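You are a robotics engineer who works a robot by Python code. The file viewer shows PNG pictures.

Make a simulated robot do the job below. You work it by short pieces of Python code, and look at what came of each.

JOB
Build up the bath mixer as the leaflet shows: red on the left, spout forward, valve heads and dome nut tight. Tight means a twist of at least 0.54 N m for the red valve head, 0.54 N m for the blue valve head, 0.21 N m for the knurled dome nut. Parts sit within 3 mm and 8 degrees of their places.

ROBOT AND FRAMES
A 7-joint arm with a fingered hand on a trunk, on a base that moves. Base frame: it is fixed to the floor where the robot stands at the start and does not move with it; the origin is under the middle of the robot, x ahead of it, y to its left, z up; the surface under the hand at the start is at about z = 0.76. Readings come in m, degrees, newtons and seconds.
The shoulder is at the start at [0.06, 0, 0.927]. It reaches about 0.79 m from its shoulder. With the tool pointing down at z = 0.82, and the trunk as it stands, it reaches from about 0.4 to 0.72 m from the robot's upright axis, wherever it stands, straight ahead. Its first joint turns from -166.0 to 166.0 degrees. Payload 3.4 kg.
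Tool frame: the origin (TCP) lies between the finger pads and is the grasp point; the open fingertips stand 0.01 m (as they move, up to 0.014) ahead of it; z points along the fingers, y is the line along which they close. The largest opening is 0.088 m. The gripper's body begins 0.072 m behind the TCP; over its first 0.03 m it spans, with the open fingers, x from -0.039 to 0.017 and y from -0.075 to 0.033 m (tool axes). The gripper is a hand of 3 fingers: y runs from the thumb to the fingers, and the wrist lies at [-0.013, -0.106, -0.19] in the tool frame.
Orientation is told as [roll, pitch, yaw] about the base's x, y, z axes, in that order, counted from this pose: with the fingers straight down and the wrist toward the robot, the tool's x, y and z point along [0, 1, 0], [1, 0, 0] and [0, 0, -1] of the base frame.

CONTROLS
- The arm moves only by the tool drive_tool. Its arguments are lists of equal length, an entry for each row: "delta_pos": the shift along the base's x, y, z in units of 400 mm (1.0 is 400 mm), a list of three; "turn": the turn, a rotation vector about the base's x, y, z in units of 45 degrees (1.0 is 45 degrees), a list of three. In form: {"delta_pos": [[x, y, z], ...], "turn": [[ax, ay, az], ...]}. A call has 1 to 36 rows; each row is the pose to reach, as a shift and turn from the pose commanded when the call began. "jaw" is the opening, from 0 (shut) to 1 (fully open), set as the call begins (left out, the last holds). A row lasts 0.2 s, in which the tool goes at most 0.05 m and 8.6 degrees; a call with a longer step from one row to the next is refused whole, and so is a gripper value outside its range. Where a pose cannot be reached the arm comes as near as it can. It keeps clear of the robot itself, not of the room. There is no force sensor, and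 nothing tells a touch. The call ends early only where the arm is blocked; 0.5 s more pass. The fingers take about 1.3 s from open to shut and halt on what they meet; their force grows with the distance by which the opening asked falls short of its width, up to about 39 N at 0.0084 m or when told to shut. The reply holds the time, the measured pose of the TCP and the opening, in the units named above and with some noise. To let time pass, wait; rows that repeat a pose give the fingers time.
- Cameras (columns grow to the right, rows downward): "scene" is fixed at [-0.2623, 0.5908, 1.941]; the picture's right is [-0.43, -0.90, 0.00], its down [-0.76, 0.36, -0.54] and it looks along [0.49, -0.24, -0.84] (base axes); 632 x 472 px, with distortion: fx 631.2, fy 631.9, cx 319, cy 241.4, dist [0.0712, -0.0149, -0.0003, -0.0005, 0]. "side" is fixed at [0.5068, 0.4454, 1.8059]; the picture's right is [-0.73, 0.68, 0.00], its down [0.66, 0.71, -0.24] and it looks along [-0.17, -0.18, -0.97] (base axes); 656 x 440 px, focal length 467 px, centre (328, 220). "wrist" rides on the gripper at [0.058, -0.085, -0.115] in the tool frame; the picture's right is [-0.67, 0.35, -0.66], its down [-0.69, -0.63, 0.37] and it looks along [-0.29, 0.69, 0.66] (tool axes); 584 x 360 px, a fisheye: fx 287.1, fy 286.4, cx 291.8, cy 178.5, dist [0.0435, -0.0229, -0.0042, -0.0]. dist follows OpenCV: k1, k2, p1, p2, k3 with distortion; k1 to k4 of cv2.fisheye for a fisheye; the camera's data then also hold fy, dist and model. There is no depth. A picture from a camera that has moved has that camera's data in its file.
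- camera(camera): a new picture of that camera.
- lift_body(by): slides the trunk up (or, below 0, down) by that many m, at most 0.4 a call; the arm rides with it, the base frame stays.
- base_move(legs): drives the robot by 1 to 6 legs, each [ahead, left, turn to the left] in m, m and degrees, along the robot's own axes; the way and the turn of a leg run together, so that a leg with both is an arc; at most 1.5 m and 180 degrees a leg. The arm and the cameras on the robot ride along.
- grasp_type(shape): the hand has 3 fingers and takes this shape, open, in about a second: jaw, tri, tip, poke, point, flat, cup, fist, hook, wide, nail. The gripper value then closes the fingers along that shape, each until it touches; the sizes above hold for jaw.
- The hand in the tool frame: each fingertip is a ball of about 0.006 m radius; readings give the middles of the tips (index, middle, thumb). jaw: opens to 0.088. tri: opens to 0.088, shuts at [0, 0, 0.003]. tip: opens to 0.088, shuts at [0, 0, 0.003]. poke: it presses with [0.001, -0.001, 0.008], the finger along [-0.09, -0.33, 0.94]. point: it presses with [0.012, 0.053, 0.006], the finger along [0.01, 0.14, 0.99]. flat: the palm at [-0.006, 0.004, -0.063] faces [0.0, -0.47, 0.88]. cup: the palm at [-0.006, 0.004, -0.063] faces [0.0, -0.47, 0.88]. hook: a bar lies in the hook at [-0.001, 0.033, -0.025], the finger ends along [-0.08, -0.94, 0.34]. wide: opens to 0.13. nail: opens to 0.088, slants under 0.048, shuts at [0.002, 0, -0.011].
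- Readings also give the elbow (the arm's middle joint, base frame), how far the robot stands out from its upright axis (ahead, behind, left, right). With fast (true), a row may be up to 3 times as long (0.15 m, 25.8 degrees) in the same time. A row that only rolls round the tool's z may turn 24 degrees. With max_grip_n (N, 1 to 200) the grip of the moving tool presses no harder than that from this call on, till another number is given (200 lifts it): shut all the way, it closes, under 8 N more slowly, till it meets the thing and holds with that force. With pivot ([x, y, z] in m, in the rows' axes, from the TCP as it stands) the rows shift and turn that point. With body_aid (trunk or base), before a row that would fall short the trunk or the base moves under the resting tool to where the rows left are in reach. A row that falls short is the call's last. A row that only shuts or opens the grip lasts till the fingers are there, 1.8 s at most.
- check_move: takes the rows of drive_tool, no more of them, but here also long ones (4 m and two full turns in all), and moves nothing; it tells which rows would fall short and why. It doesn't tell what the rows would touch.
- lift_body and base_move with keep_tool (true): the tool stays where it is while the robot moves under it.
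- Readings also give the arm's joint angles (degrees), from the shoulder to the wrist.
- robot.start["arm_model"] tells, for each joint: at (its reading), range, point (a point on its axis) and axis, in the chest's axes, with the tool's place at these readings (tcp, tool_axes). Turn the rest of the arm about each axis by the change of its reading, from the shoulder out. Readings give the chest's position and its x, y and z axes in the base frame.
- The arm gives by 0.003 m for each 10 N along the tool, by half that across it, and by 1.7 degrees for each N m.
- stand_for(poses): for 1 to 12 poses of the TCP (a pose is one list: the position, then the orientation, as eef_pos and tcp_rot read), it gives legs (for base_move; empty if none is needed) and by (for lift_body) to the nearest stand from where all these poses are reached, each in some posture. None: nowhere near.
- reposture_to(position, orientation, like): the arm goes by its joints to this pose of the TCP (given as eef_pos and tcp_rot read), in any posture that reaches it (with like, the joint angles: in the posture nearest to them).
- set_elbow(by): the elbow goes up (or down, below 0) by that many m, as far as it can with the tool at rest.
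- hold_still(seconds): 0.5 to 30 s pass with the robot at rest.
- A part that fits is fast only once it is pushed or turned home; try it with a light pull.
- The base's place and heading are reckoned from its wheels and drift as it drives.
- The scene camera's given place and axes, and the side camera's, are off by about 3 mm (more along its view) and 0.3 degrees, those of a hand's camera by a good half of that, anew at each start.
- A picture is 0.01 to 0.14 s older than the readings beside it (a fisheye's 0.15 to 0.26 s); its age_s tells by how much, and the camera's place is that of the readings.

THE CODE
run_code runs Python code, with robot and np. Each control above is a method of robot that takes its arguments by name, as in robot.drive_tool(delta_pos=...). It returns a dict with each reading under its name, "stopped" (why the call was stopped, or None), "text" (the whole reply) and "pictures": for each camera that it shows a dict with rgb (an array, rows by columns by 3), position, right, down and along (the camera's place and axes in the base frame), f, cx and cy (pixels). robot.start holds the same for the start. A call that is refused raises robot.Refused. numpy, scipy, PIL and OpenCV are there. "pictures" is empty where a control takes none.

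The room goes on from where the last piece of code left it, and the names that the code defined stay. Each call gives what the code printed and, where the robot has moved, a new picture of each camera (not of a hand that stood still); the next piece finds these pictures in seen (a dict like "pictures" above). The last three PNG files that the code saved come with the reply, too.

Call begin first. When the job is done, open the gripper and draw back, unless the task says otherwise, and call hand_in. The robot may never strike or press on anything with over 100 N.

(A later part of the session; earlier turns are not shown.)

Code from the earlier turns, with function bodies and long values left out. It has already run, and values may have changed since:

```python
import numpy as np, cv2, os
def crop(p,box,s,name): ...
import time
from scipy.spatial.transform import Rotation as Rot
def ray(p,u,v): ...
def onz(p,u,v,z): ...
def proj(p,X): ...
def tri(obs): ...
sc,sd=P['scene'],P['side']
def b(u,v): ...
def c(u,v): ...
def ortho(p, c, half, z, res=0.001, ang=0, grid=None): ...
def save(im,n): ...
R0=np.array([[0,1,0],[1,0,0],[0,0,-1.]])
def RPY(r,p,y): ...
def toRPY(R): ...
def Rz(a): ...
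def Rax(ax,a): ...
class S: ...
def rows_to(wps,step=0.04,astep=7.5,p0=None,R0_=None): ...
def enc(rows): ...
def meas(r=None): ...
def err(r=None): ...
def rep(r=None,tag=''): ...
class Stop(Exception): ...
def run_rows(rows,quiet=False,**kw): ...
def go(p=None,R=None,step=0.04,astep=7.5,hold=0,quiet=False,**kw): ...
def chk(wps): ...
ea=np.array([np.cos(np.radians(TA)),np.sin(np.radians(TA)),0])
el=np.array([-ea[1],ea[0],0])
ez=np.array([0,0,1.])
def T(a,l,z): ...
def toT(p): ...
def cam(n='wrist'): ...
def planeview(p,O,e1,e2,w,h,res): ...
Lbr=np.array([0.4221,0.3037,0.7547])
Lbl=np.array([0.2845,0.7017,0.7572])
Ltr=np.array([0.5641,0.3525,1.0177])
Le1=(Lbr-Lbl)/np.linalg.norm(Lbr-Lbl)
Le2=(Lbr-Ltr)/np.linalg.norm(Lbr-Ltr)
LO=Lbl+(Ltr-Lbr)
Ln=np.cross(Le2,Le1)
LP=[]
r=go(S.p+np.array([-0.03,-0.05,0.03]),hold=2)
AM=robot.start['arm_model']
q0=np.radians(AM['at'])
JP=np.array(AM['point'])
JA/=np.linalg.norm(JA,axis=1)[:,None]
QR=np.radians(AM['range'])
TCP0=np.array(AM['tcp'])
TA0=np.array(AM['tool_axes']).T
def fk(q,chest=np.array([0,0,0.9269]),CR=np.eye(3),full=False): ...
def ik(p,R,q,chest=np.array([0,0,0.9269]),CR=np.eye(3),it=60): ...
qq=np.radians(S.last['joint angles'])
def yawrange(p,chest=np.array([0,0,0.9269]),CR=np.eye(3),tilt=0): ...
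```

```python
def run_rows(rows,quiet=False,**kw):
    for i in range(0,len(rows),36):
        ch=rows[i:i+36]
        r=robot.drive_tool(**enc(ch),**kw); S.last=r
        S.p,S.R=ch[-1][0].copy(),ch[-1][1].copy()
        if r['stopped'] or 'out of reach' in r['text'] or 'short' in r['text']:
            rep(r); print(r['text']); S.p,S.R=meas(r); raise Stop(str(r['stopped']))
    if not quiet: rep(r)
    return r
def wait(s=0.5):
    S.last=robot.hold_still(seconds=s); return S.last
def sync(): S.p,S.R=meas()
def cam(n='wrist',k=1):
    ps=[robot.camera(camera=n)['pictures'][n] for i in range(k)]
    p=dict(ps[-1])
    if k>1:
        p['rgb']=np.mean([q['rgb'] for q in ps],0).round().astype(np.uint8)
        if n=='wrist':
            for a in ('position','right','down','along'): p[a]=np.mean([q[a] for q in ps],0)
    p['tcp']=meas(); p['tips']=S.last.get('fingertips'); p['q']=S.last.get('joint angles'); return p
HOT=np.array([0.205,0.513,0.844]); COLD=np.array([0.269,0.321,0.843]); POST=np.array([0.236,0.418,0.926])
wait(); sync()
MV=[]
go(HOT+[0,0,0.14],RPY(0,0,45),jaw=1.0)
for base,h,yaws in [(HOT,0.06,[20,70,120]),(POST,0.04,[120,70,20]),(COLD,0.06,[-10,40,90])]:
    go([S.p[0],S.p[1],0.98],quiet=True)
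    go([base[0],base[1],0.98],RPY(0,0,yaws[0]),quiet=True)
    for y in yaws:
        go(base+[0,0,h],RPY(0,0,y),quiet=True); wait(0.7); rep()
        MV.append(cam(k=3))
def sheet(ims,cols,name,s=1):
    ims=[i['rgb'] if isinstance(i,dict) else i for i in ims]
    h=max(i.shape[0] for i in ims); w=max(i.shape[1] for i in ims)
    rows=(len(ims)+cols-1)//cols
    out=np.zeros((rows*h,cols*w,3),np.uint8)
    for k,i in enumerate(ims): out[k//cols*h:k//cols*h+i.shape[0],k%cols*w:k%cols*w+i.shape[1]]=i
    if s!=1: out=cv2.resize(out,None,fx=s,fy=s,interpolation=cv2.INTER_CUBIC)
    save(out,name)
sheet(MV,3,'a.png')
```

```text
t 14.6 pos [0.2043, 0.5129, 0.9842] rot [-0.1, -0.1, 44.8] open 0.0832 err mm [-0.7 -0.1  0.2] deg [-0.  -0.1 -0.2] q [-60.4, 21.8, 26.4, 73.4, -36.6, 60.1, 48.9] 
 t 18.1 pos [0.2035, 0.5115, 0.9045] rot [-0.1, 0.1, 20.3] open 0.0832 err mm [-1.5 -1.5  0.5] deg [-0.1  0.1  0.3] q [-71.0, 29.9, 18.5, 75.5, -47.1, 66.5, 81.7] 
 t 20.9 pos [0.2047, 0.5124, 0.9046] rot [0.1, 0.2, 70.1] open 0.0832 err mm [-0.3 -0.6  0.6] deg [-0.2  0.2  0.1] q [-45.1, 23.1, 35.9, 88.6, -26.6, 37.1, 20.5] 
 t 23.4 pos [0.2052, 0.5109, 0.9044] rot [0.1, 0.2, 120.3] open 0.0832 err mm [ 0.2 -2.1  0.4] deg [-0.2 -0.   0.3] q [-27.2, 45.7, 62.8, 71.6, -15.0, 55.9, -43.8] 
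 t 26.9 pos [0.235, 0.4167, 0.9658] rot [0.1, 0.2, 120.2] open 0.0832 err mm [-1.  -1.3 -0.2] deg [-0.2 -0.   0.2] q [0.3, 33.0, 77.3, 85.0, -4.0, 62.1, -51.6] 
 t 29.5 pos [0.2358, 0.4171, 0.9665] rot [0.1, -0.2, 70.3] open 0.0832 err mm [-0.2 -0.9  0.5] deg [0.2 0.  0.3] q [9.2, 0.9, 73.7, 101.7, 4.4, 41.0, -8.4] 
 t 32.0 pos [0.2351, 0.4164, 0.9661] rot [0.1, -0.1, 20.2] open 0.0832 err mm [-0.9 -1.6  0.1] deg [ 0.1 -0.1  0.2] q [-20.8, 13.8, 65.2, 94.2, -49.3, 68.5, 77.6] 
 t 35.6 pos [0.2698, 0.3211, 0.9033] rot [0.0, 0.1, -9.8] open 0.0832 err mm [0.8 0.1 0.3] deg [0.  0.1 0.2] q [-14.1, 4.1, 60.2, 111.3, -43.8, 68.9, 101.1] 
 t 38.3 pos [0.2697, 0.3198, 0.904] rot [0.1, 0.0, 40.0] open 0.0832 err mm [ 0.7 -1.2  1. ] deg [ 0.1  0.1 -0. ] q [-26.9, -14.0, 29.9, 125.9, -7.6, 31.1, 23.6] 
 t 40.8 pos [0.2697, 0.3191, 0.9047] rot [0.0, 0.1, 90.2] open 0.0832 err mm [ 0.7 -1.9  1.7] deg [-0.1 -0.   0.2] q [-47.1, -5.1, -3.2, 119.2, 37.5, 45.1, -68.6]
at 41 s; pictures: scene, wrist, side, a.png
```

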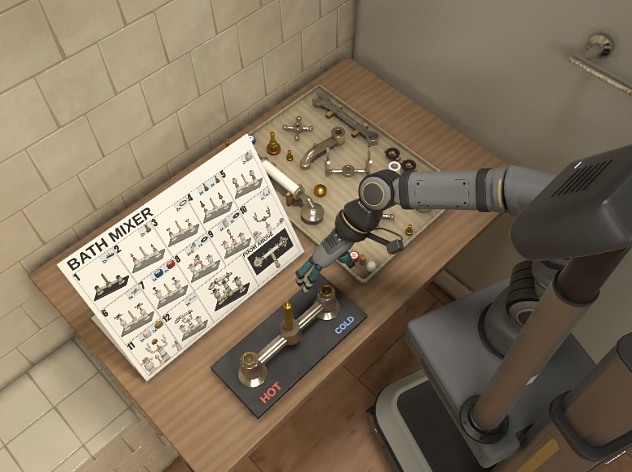

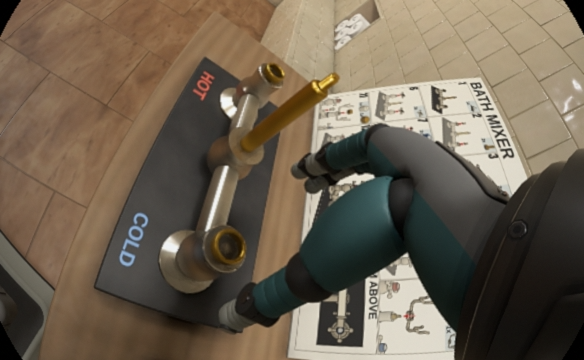

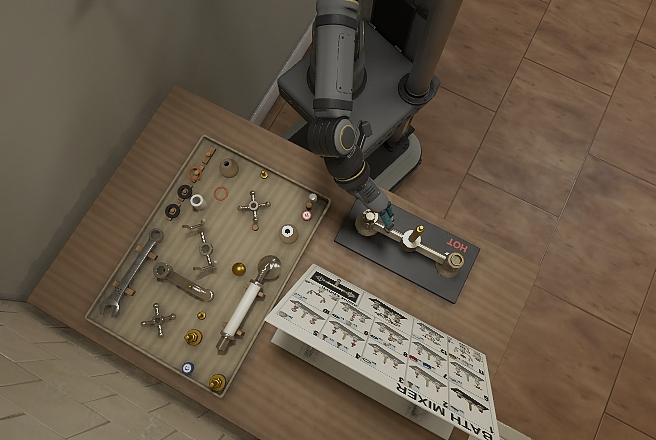

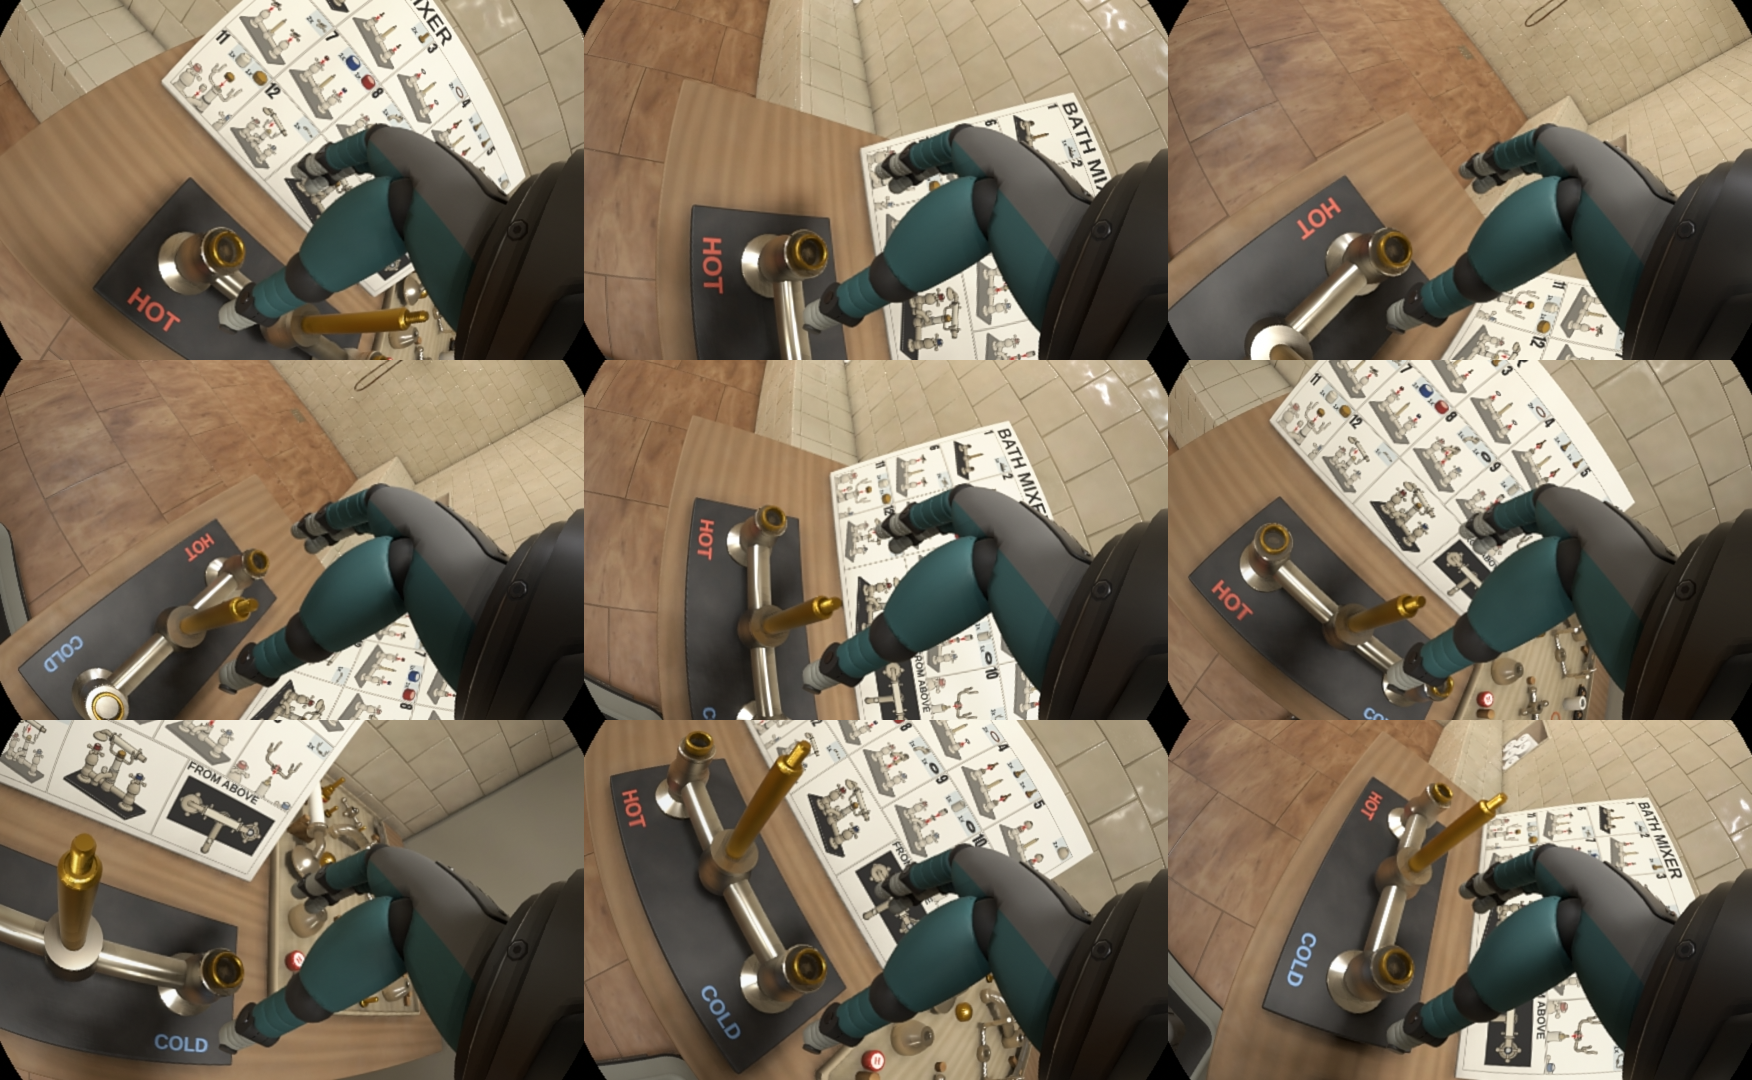

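```python
def vcam(p,X,half=0.03,n=360,up=ez):
    X=np.array(X,float); o=np.array(p['position']); d=X-o; D=np.linalg.norm(d); d/=D
    r=np.cross(d,up); r/=np.linalg.norm(r); dn=np.cross(d,r)
    f=n/2/half*D
    J,I=np.meshgrid(np.arange(n),np.arange(n))
    W=o+d+((J-n/2)/f)[...,None]*r+((I-n/2)/f)[...,None]*dn
    uv=proj(p,W.reshape(-1,3)).reshape(n,n,2).astype(np.float32)
    im=cv2.remap(np.ascontiguousarray(p['rgb']),uv[...,0],uv[...,1],cv2.INTER_CUBIC)
    return dict(rgb=im,position=o,right=r,down=dn,along=d,f=f,cx=n/2,cy=n/2)
def circ(c,r,n=60,ax=ez):
    ax=np.array(ax,float); u=np.cross(ax,[0.3,0.9,0.1]); u/=np.linalg.norm(u); v=np.cross(ax,u)
    t=np.linspace(0,2*np.pi,n+1)[:,None]; return np.array(c)+r*(np.cos(t)*u+np.sin(t)*v)
def draw(v,pts,col=(0,255,0),dots=False):
    uv=proj(v,pts)
    if dots:
        for q in uv: cv2.circle(v['rgb'],(int(round(q[0]*16)),int(round(q[1]*16))),16,col,-1,cv2.LINE_AA,4)
    else: cv2.polylines(v['rgb'],[np.round(uv*16).astype(np.int32)],False,col,1,cv2.LINE_AA,4)
    return v
vs=[vcam(MV[i],HOT,0.03,480) for i in (0,1,2)]+[vcam(MV[i],COLD,0.03,480) for i in (6,7,8)]+[vcam(MV[i],POST-[0,0,0.04],0.06,480) for i in (6,7,8)]
sheet(vs,3,'a.png')
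```

```text
at 41 s; pictures: a.png
```

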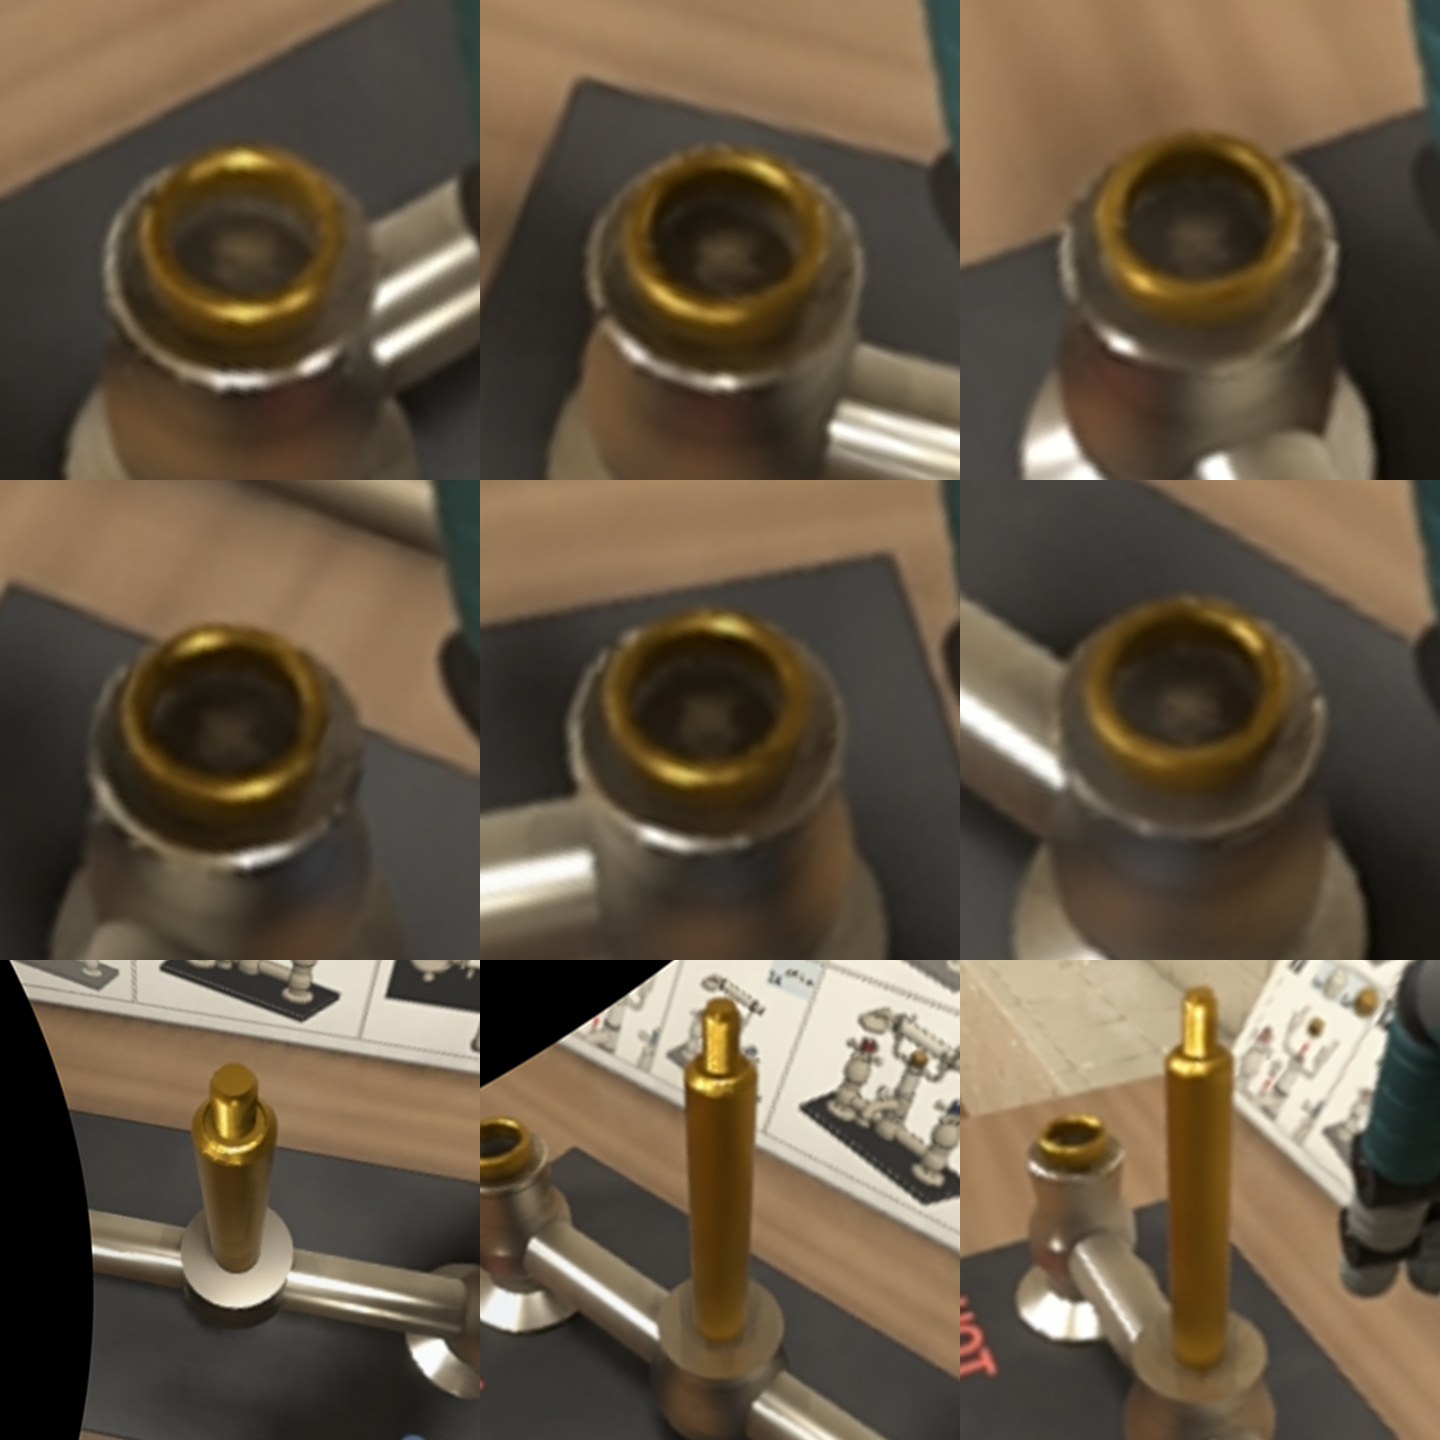

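```python
from scipy.optimize import least_squares
HM=np.ones((360,584),np.uint8)*255
cv2.fillPoly(HM,[np.array([(584,135),(520,185),(450,140),(380,115),(320,135),(282,160),(250,225),(255,255),(285,258),(210,300),(215,340),(290,330),(400,255),(440,340),(445,360),(584,360)])],0)
yy,xx=np.mgrid[:360,:584]; HM[np.hypot(xx-291.8,yy-178.5)>292]=0; HM[:3]=0; HM[-3:]=0; HM[:,:3]=0; HM[:,-3:]=0
def rect(p,O,e1,e2,w,h,res):
    I,J=np.meshgrid(np.arange(int(h/res)),np.arange(int(w/res)),indexing='ij')
    X=O+(J*res)[...,None]*e1+(I*res)[...,None]*e2
    uv=proj(p,X.reshape(-1,3)).reshape(*I.shape,2).astype(np.float32)
    g=cv2.cvtColor(p['rgb'],cv2.COLOR_RGB2GRAY) if True else None
    g=p['rgb'].max(2)
    im=cv2.remap(g,uv[...,0],uv[...,1],cv2.INTER_CUBIC).astype(np.float32)
    M=HM if p.get('model')=='fisheye' else np.ones(g.shape,np.uint8)*255
    m=cv2.remap(M,uv[...,0],uv[...,1],cv2.INTER_NEAREST)
    return im,m
def subpk(r):
    _,mx,_,(x,y)=cv2.minMaxLoc(r)
    if x<1 or y<1 or x>=r.shape[1]-1 or y>=r.shape[0]-1: return None
    dx=0.5*(r[y,x-1]-r[y,x+1])/(r[y,x-1]-2*r[y,x]+r[y,x+1]); dy=0.5*(r[y-1,x]-r[y+1,x])/(r[y-1,x]-2*r[y,x]+r[y+1,x])
    return x+dx,y+dy,mx
def tracks(pics,O,e1,e2,w,h,res=0.0005,ph=24,sr=14,stepp=40,thr=0.8,cents=None):
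    RS=[rect(p,O,e1,e2,w,h,res) for p in pics]
    RS=[(cv2.GaussianBlur(a,(0,0),1.5),m) for a,m in RS]
    H,W=RS[0][0].shape; out=[]; n=np.cross(e1,e2)
    cs=cents or [(i,j) for i in range(ph+sr,H-ph-sr,stepp) for j in range(ph+sr,W-ph-sr,stepp)]
    for i,j in cs:
        X=O+j*res*e1+i*res*e2
        ok=[k for k,(a,m) in enumerate(RS) if m[i-ph-4:i+ph+4,j-ph-4:j+ph+4].min()>0]
        if len(ok)<3: continue
        def qual(k): d=X-pics[k]['position']; D=np.linalg.norm(d); return abs(d@n)/D/D*pics[k]['f']
        k0=max(ok,key=qual); t=RS[k0][0][i-ph:i+ph,j-ph:j+ph]
        gy,gx=np.gradient(t); ev=np.linalg.eigvalsh([[(gx*gx).mean(),(gx*gy).mean()],[(gx*gy).mean(),(gy*gy).mean()]])
        if ev[0]<3: continue
        ob=[]
        for k in ok:
            if qual(k)<0.3*qual(k0): continue
            r=cv2.matchTemplate(RS[k][0][i-ph-sr:i+ph+sr,j-ph-sr:j+ph+sr],t,cv2.TM_CCOEFF_NORMED); s=subpk(r)
            if s and s[2]>thr:
                ob.append((k,proj(pics[k],X+(s[0]-sr)*res*e1+(s[1]-sr)*res*e2)[0]))
        if len(ob)>=3: out.append((X,ob))
    return out
pics=MV+LP
TR=tracks(pics,LO,Le1,Le2,0.42,0.30)
print(len(TR),sum(len(o) for X,o in TR))
print('plate',tri([(MV[0],190,178),(MV[1],829-584,218),(MV[2],1343-1168,176)]), tri([(MV[0],94,288),(MV[1],692-584,206),(MV[2],1343-1168,176)]))
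def corr(p,x,dx=None):
    C=np.stack([p['right'],p['down'],p['along']],1); q=dict(p)
    u,_,vt=np.linalg.svd(C); C=u@vt
    pos=np.array(p['position'])+C@x[:3]; C=C@Rot.from_rotvec(x[3:6]).as_matrix()
    if dx is not None: pos=pos+dx[:3]; C=Rot.from_rotvec(dx[3:]).as_matrix()@C
    q['position']=pos; q['right'],q['down'],q['along']=C.T; return q
def BA(pics,TR,sp=0.0003,sa=0.001):
    n=len(pics); m=len(TR)
    idx=[[(t,uv) for t,(X,ob) in enumerate(TR) for kk,uv in ob if kk==k] for k in range(n)]
    def f(v):
        x=v[:6]; D=v[6:6+6*n].reshape(n,6); XX=v[6+6*n:].reshape(m,3); r=[]
        for k in range(n):
            if idx[k]:
                q=corr(pics[k],x,D[k]); r.append(((proj(q,XX[[t for t,_ in idx[k]]])-np.array([u for _,u in idx[k]]))/0.3).ravel())
        r.append((D/np.r_[[sp]*3,[sa]*3]).ravel()); r.append(x/np.r_[[0.002]*3,[0.003]*3])
        return np.concatenate(r)
    v0=np.r_[np.zeros(6+6*n),np.array([X for X,_ in TR]).ravel()]
    s=least_squares(f,v0,loss='soft_l1',f_scale=2,x_scale=1e-3,max_nfev=30)
    no=2*sum(len(i) for i in idx)
    print('rms px',np.sqrt(np.mean(f(s.x)[:no]**2))*0.3,'med',np.median(np.abs(f(s.x)[:no]))*.3)
    cov=np.linalg.inv(s.jac.T@s.jac); print('x',s.x[:3]*1000,np.degrees(s.x[3:6]),'sd',np.sqrt(np.diag(cov))[:3]*1000,np.degrees(np.sqrt(np.diag(cov))[3:6]))
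    D=s.x[6:6+6*n].reshape(n,6); print(np.c_[D[:,:3]*1000,np.degrees(D[:,3:])].round(2))
    return s.x[:6],D,s.x[6+6*n:].reshape(m,3)
t0=time.time(); x,D,XX=BA(pics,TR); print(time.time()-t0)
```

```text
177 797
plate (array([0.1716, 0.518 , 0.8933]), [41.42, 15.15, 42.43]) (array([0.1215, 0.5368, 0.7665]), [0.36, 1.15, 0.83])
rms px 0.06153958814947981 med 0.03234887934544162
x [ 1.3737 -0.0165  1.2263] [0.0431 0.0324 0.0008] sd [1.4178 0.8479 1.4256] [0.0615 0.0477 0.0551]
[[ 0.23 -0.14  0.15 -0.02 -0.05 -0.02]
 [ 0.19  0.32 -0.01  0.07 -0.    0.01]
 [-0.02 -0.24 -0.35 -0.08  0.03 -0.02]
 [-0.14 -0.14 -0.25 -0.06  0.05  0.  ]
 [ 0.02  0.08 -0.04 -0.02 -0.04  0.03]
 [-0.39 -0.03  0.1  -0.05  0.01  0.06]
 [-0.34 -0.03 -0.2  -0.03  0.07  0.02]
 [-0.27  0.2  -0.19  0.05  0.08  0.04]
 [ 0.07 -0.08 -0.04  0.01  0.   -0.07]
 [ 0.42  0.8  -0.27  0.03 -0.05 -0.02]
 [ 0.2   0.4   0.2  -0.02 -0.08  0.04]
 [ 0.3  -0.41  0.31 -0.03  0.02 -0.03]
 [-0.28 -0.48  1.1   0.01 -0.01 -0.04]]
43.42754673957825
at 41 s; pictures: none, as the robot has not moved
```

```python
go([S.p[0],S.p[1],1.0],quiet=True)
TV=[]
def tilt(yaw,fwd=0,side=0):
    # fwd>0: fingers lean away from the wrist (toward tool +y); side: about tool y
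    return Rz(yaw)@Rot.from_euler('xy',[side,-fwd],degrees=True).as_matrix()@R0
for p,R in [(T(0.47,0.28,1.0),tilt(50,25,0)),(T(0.45,0.28,0.98),tilt(50,-20,0)),(T(0.45,0.30,1.0),tilt(50,0,-25)),(T(0.45,0.26,0.98),tilt(50,0,25)),(T(0.43,0.25,0.98),tilt(0,0,20)),(T(0.43,0.25,0.98),tilt(90,0,-20))]:
    try:
        go(p,R,quiet=True); wait(0.8); rep(); TV.append(cam(k=3))
    except Stop as e: print('stop',e)
sheet(TV,3,'a.png')
go(T(0.43,0.2,1.0),tilt(40))
```

```text
t 44.7 pos [0.3546, 0.415, 1.0017] rot [0.1, -24.9, 50.5] open 0.0832 err mm [-0.8 -0.9  1.7] deg [-0.   0.1  0.5] q [-34.9, -2.2, 19.0, 109.3, -13.5, 11.1, 15.6] 
 t 47.2 pos [0.336, 0.4088, 0.9813] rot [0.1, 19.9, 50.0] open 0.0832 err mm [-0.5 -0.7  1.3] deg [ 0.1  0.  -0. ] q [-42.1, 28.0, 20.3, 59.7, -12.2, 76.9, 9.9] 
 t 49.5 pos [0.3289, 0.4273, 1.0005] rot [-24.9, 0.1, 50.4] open 0.0832 err mm [-1.2 -1.1  0.5] deg [-0.   0.1  0.4] q [-56.5, 16.4, 15.9, 78.5, -42.2, 60.8, 24.8] 
 t 52.2 pos [0.3417, 0.3897, 0.9791] rot [25.2, -0.1, 50.4] open 0.0832 err mm [-1.2 -0.9 -0.9] deg [0.2 0.1 0.4] q [-24.8, 7.8, 17.7, 95.2, 33.0, 45.6, -16.9] 
 t 55.0 pos [0.328, 0.3739, 0.9813] rot [20.0, -0.1, 0.1] open 0.0832 err mm [ 0.9 -0.8  1.3] deg [ 0.  -0.1  0.1] q [-32.8, -1.9, 27.8, 104.2, -31.1, 46.6, 82.9] 
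 t 58.8 pos [0.3274, 0.3738, 0.9816] rot [-20.1, 0.1, 90.0] open 0.0832 err mm [ 0.3 -0.9  1.6] deg [-0.1 -0.1  0. ] q [-37.2, -0.9, 13.8, 101.6, 15.4, 39.6, -54.1] 
 t 60.9 pos [0.3443, 0.3261, 1.0001] rot [0.1, 0.1, 39.9] open 0.0832 err mm [ 1.1 -1.2  0.1] deg [ 0.   0.1 -0.1] q [-32.0, -5.0, 16.4, 100.9, -5.2, 47.3, 11.2]
at 61 s; pictures: scene, wrist, side, a.png
```

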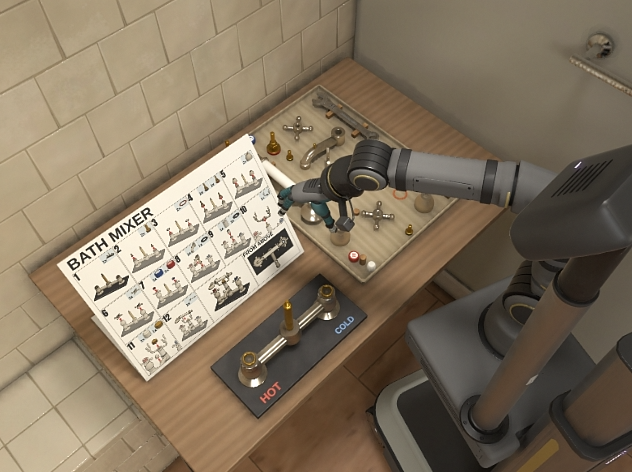

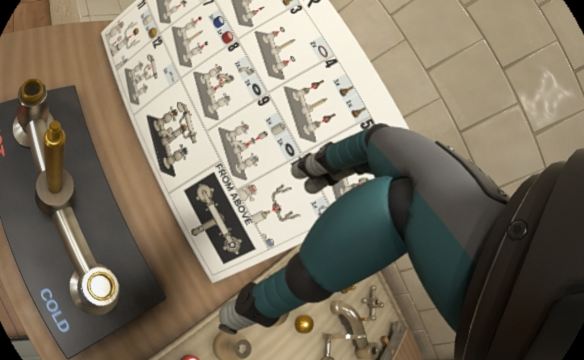

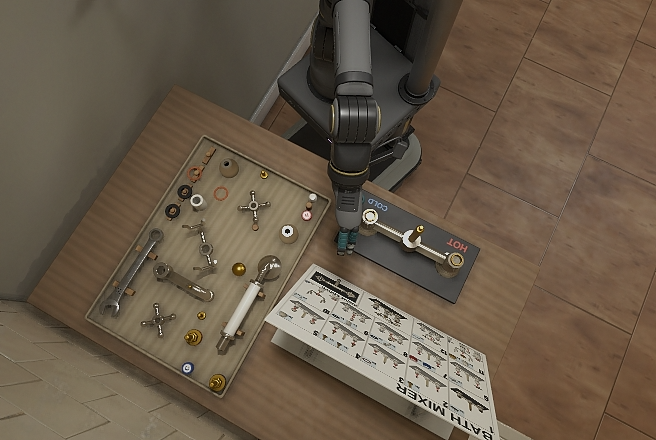

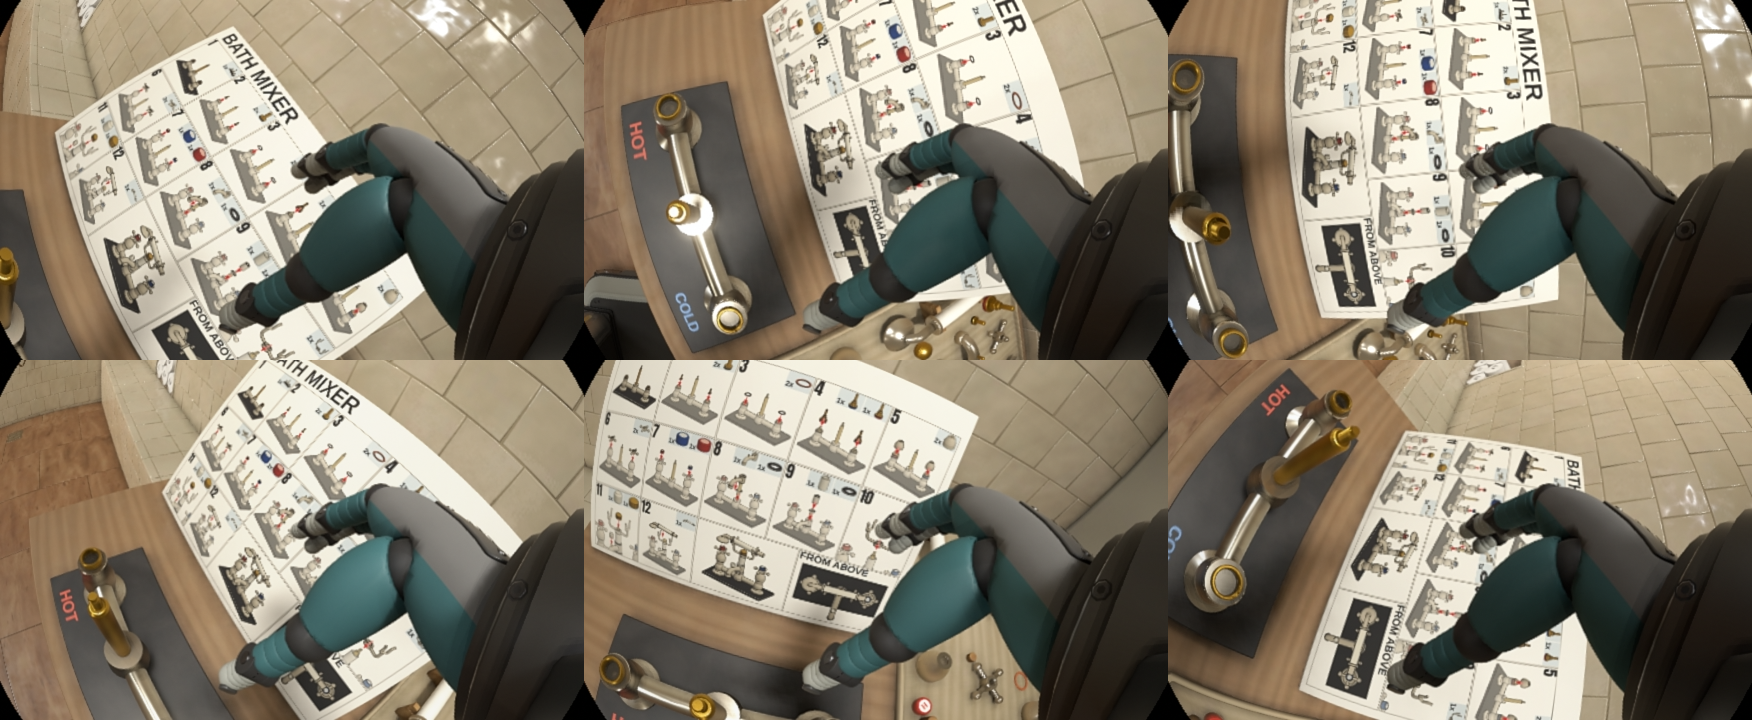

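```python
def BA(pics,TR,sp=0.0003,sa=0.0008,x0=None,fixx=False,verbose=True,loose=()):
    n=len(pics); m=len(TR)
    idx=[[(t,uv) for t,(X,ob) in enumerate(TR) for kk,uv in ob if kk==k] for k in range(n)]
    ti=[np.array([t for t,_ in i],int) for i in idx]; uv=[np.array([u for _,u in i]) for i in idx]
    x=np.zeros(6) if x0 is None else x0.copy(); D=np.zeros((n,6)); XX=np.array([X for X,_ in TR])
    N=6+6*n+3*m
    for it in range(8):
        H=np.zeros((N,N)); g=np.zeros(N); rr=[]
        for k in range(n):
            if not len(ti[k]): continue
            xk=x if pics[k].get('model')=='fisheye' else np.zeros(6); fish=pics[k].get('model')=='fisheye'
            q=corr(pics[k],xk,D[k]); u0=proj(q,XX[ti[k]]); r=u0-uv[k]; rr.append(r)
            J=np.zeros((len(r),2,15)); e=1e-6
            for a in range(6):
                d=np.zeros(6); d[a]=e
                if fish: J[:,:,a]=(proj(corr(pics[k],xk+d,D[k]),XX[ti[k]])-u0)/e
                J[:,:,6+a]=(proj(corr(pics[k],xk,D[k]+d),XX[ti[k]])-u0)/e
            for a in range(3):
                d=np.zeros(3); d[a]=e; J[:,:,12+a]=(proj(q,XX[ti[k]]+d)-u0)/e
            for j,t in enumerate(ti[k]):
                w=1/0.15**2/(1+(np.linalg.norm(r[j])/(0.4 if it>2 else 5))**2)
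                ii=np.r_[0:6,6+6*k:12+6*k,6+6*n+3*t:9+6*n+3*t]
                H[np.ix_(ii,ii)]+=w*J[j].T@J[j]; g[ii]+=w*J[j].T@r[j]
        wx=1/np.r_[[0.002]*3,[0.003]*3]**2
        H[range(6),range(6)]+=wx*(1e8 if fixx else 1); g[:6]+=0 if fixx else wx*x
        for k in range(n):
            w=1/np.r_[[sp]*3,[sa]*3]**2 if (pics[k].get('model')=='fisheye' and k not in loose) else 1/np.r_[[0.005]*3,[0.006]*3]**2
            ii=np.arange(6+6*k,12+6*k); H[ii,ii]+=w; g[ii]+=w*D[k]
        H[range(N),range(N)]+=1
        d=-np.linalg.solve(H,g); x+=d[:6]; D+=d[6:6+6*n].reshape(n,6); XX+=d[6+6*n:].reshape(m,3)
    rr=np.concatenate(rr); cov=np.linalg.inv(H)
    if verbose:
        print('med px',np.median(np.abs(rr)),'x',x[:3]*1000,np.degrees(x[3:6]),'sd',np.sqrt(np.diag(cov))[:3]*1000,np.degrees(np.sqrt(np.diag(cov))[3:6]))
        print(np.c_[D[:,:3]*1000,np.degrees(D[:,3:])].round(2))
    return x,D,XX
pics=MV+LP+TV
TR=tracks(pics,LO,Le1,Le2,0.42,0.30)
TR2=tracks(pics,T(0.34,0.48,0.7665),-el,-ea,0.33,0.06,ph=20,sr=10,stepp=10)
print(len(TR),len(TR2))
XC,D,XX=BA(pics,TR+TR2)
print(np.median(XX[len(TR):,2]))
c0=XX[:len(TR)].mean(0); u,s,vt=np.linalg.svd(XX[:len(TR)]-c0); print(toT(c0),toT(vt[2]),s/np.sqrt(len(TR)))
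```

```text
223 130
med px 0.03573013435056538 x [-0.1268 -0.04    2.5818] [-0.024   0.0481 -0.0207] sd [0.241  0.1796 0.2783] [0.0278 0.0226 0.0298]
[[ 0.2  -0.12  0.28 -0.03 -0.04 -0.03]
 [ 0.34  0.53  0.23  0.07  0.04 -0.04]
 [ 0.25 -0.92 -0.11 -0.09 -0.03  0.09]
 [-0.28 -0.08 -0.18 -0.1  -0.04 -0.01]
 [-0.58 -0.12 -0.2   0.04 -0.07 -0.04]
 [-0.55  0.09  0.39 -0.07  0.03  0.03]
 [-0.64 -0.28 -0.28  0.    0.05  0.04]
 [-0.45  0.36 -0.18  0.09  0.07 -0.04]
 [ 0.12 -0.61 -0.32  0.1   0.06 -0.09]
 [ 0.79  0.61 -0.22  0.04 -0.03  0.02]
 [ 0.63  0.1   0.36 -0.01 -0.02  0.09]
 [ 0.58 -0.74  0.52 -0.01  0.07 -0.01]
 [-0.12 -0.86  1.28  0.03  0.02 -0.02]
 [ 0.23 -0.25  0.01  0.01 -0.02 -0.04]
 [-0.47  1.58 -0.49  0.01 -0.04  0.05]
 [ 0.45 -0.54 -0.32 -0.02  0.02  0.12]
 [ 0.    0.77  0.13 -0.08  0.05 -0.02]
 [-0.42 -0.02 -0.76 -0.07 -0.06 -0.03]
 [-0.07  0.51 -0.17  0.01 -0.02 -0.04]]
0.7728518285952007
[0.5668 0.3818 0.8889] [-0.8651 -0.0004  0.5017] [0.1068 0.0788 0.0002]
at 61 s; pictures: none, as the robot has not moved
```

```python
CP=[corr(p,XC,d) for p,d in zip(pics,D)]
z2=XX[len(TR):]; print(np.percentile(z2[:,2],[5,25,50,75,95]))
_cam=cam
def cam(n='wrist',k=3):
    p=_cam(n,k)
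    return corr(p,XC) if n=='wrist' else p
from scipy.ndimage import map_coordinates
from scipy.optimize import minimize
def brass(p):
    a=p['rgb'].astype(np.float32); return np.clip((a[...,0]*.5+a[...,1]*.5-a[...,2])/(a[...,0]*.5+a[...,1]*.5+8),0,1)
def hull(p,circs,n=80):
    pts=np.concatenate([proj(p,circ(c,r,48,*ax)) for c,r,*ax in circs]).astype(np.float32)
    h=cv2.convexHull(pts)[:,0].astype(float); h=np.vstack([h,h[:1]])
    s=np.r_[0,np.cumsum(np.linalg.norm(np.diff(h,axis=0),axis=1))]; t=np.linspace(0,s[-1],n,endpoint=False)
    P_=np.c_[np.interp(t,s,h[:,0]),np.interp(t,s,h[:,1])]
    tg=np.roll(P_,-1,0)-np.roll(P_,1,0); N=np.c_[tg[:,1],-tg[:,0]]; N/=np.linalg.norm(N,axis=1)[:,None]
    if ((P_-P_.mean(0))*N).sum()<0: N=-N
    return P_,N
def samp(F,P_): return map_coordinates(F,[P_[:,1],P_[:,0]],order=1,mode='nearest')
def fitshape(views,shape,v0,feat=brass,d=0.9,mask=True,absg=False):
    Fs=[feat(p) for p in views]; v0=np.array(v0,float)
    def cost(v,d):
        s=0
        for p,F in zip(views,Fs):
            for cs in shape(v0+v*1e-3):
                P_,N=hull(p,cs); g=samp(F,P_-N*d)-samp(F,P_+N*d)
                if absg: g=np.abs(g)
                if mask and p.get('model')=='fisheye': g=g*(samp(HM,P_)>128)
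                s+=g.mean()
        return -s/len(views)
    v=np.zeros(len(v0))
    for dd in (2.0*d,d):
        v=minimize(cost,v,args=(dd,),method='Nelder-Mead',options=dict(initial_simplex=np.vstack([v,v+np.eye(len(v))*0.8]),xatol=0.02,fatol=1e-4,maxfev=1500)).x
    return v0+v*1e-3,-cost(v,d)
def showshape(views,shapes,X,half=0.025,n=300):
    out=[]
    for p in views:
        v=vcam(p,X,half,n)
        for cs in shapes:
            P_,N=hull(v,cs,60)
            for q in P_: cv2.circle(v['rgb'],(int(round(q[0]*16)),int(round(q[1]*16))),14,(0,255,0),-1,cv2.LINE_AA,4)
        out.append(v)
    return out
def vis(p,X,m=12):
    u=proj(p,X)[0]; 
    return m<u[0]<584-m and m<u[1]<360-m and HM[int(u[1])-m:int(u[1])+m,int(u[0])-m:int(u[0])+m].min()>0
neck=lambda v:[[((v[0],v[1],v[2]),v[3]),((v[0],v[1],v[4]),v[3])]]
ims=[]
for X in (HOT,COLD):
    vw=[p for p in CP if vis(p,X)]
    v,s=fitshape(vw,neck,[X[0],X[1],X[2],0.0125,X[2]-0.006]); print(len(vw),v,s,toT(v[:3]))
    ims+=showshape(vw[:10:2]+vw[-1:],neck(v),v[:3])[:5]
vw=[p for p in CP if vis(p,POST-[0,0,0.01]) and vis(p,POST-[0,0,0.07])]
postsh=lambda v:[[((v[0],v[1],v[2]),v[3]),((v[0],v[1],v[4]),v[3])],[((v[0],v[1],v[5]),v[6]),((v[0],v[1],v[2]+0.001),v[6])]]
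v,s=fitshape(vw,postsh,[POST[0],POST[1],0.912,0.0075,0.82,0.927,0.004]); print(len(vw),v,s,toT(v[:3]))
ims+=showshape(vw[::2],postsh(v),[v[0],v[1],0.88],0.055)[:5]
sheet(ims,5,'a.png')
```

```text
[0.7722 0.7728 0.7729 0.7732 0.7734]
10 [0.2047 0.5127 0.8502 0.012  0.8438] 0.17448807 [0.3582 0.42   0.8502]
5 [0.2687 0.3235 0.8498 0.0122 0.8458] 0.25306982 [0.3582 0.2203 0.8498]
10 [0.2365 0.4179 0.9162 0.0075 0.8331 0.924  0.0075] 0.31932902 [0.358  0.32   0.9162]
at 61 s; pictures: a.png
```

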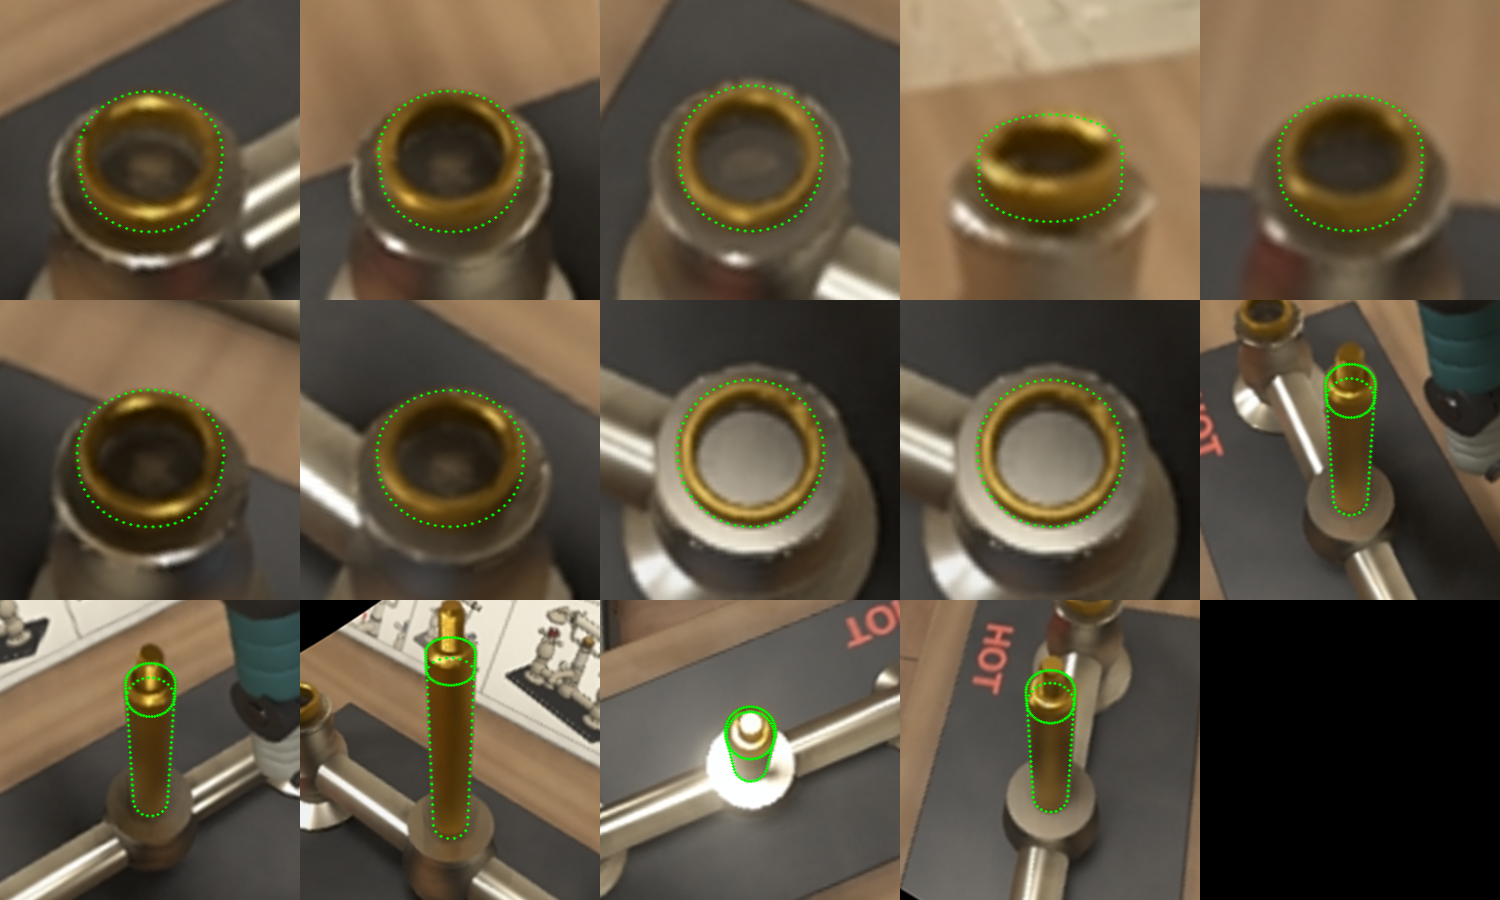

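```python
HOT=T(0.3581,0.4200,0.851); COLD=T(0.3581,0.2202,0.851); POST=T(0.3581,0.3201,0.935)
def reach(wps):
    r=robot.check_move(**enc([(np.array(p,float),R) for p,R in wps])); return 'every row is in reach' in r['text'], r['text']
print('carriage',tri([(sc,408,323),(sd,360,168)]))
go(T(0.45,0.03,1.0),tilt(18),quiet=True)
SV=[]
plan=[(0.45,0.03,18,0),(0.52,0.03,18,0),(0.62,0.0,18,0),(0.72,0.0,18,15),(0.72,-0.10,10,15),(0.62,-0.10,0,0),(0.60,-0.2,-10,0),(0.50,-0.2,-10,0),(0.42,-0.18,-10,0),(0.45,-0.08,0,0),(0.43,-0.05,-50,0),(0.43,0.06,-30,0),(0.53,-0.02,-40,0),(0.53,-0.12,-50,0),(0.45,-0.15,50,0),(0.55,-0.15,50,0),(0.55,-0.03,55,0),(0.43,0.0,70,0)]
for a,l,y,f in plan:
    p,R=T(a,l,0.88),tilt(y,f)
    ok,t=reach([(p,R)])
    if not ok: print(a,l,y,t[:200]); continue
    go(p,R,quiet=True); wait(0.7); SV.append(cam())
rep()
sheet(SV[:9],3,'a.png'); sheet(SV[9:],3,'b.png')
```

```text
carriage (array([0.177 , 0.194 , 0.7454]), [17.34, 17.34])
 t 99.0 pos [0.4064, 0.1395, 0.8812] rot [0.2, 0.0, 69.8] open 0.0832 err mm [-0.9  1.6  1.2] deg [ 0.1  0.2 -0.2] q [23.8, 0.2, 29.7, 117.8, 43.0, 52.8, -87.9]
at 99 s; pictures: scene, wrist, side, a.png, b.png
```

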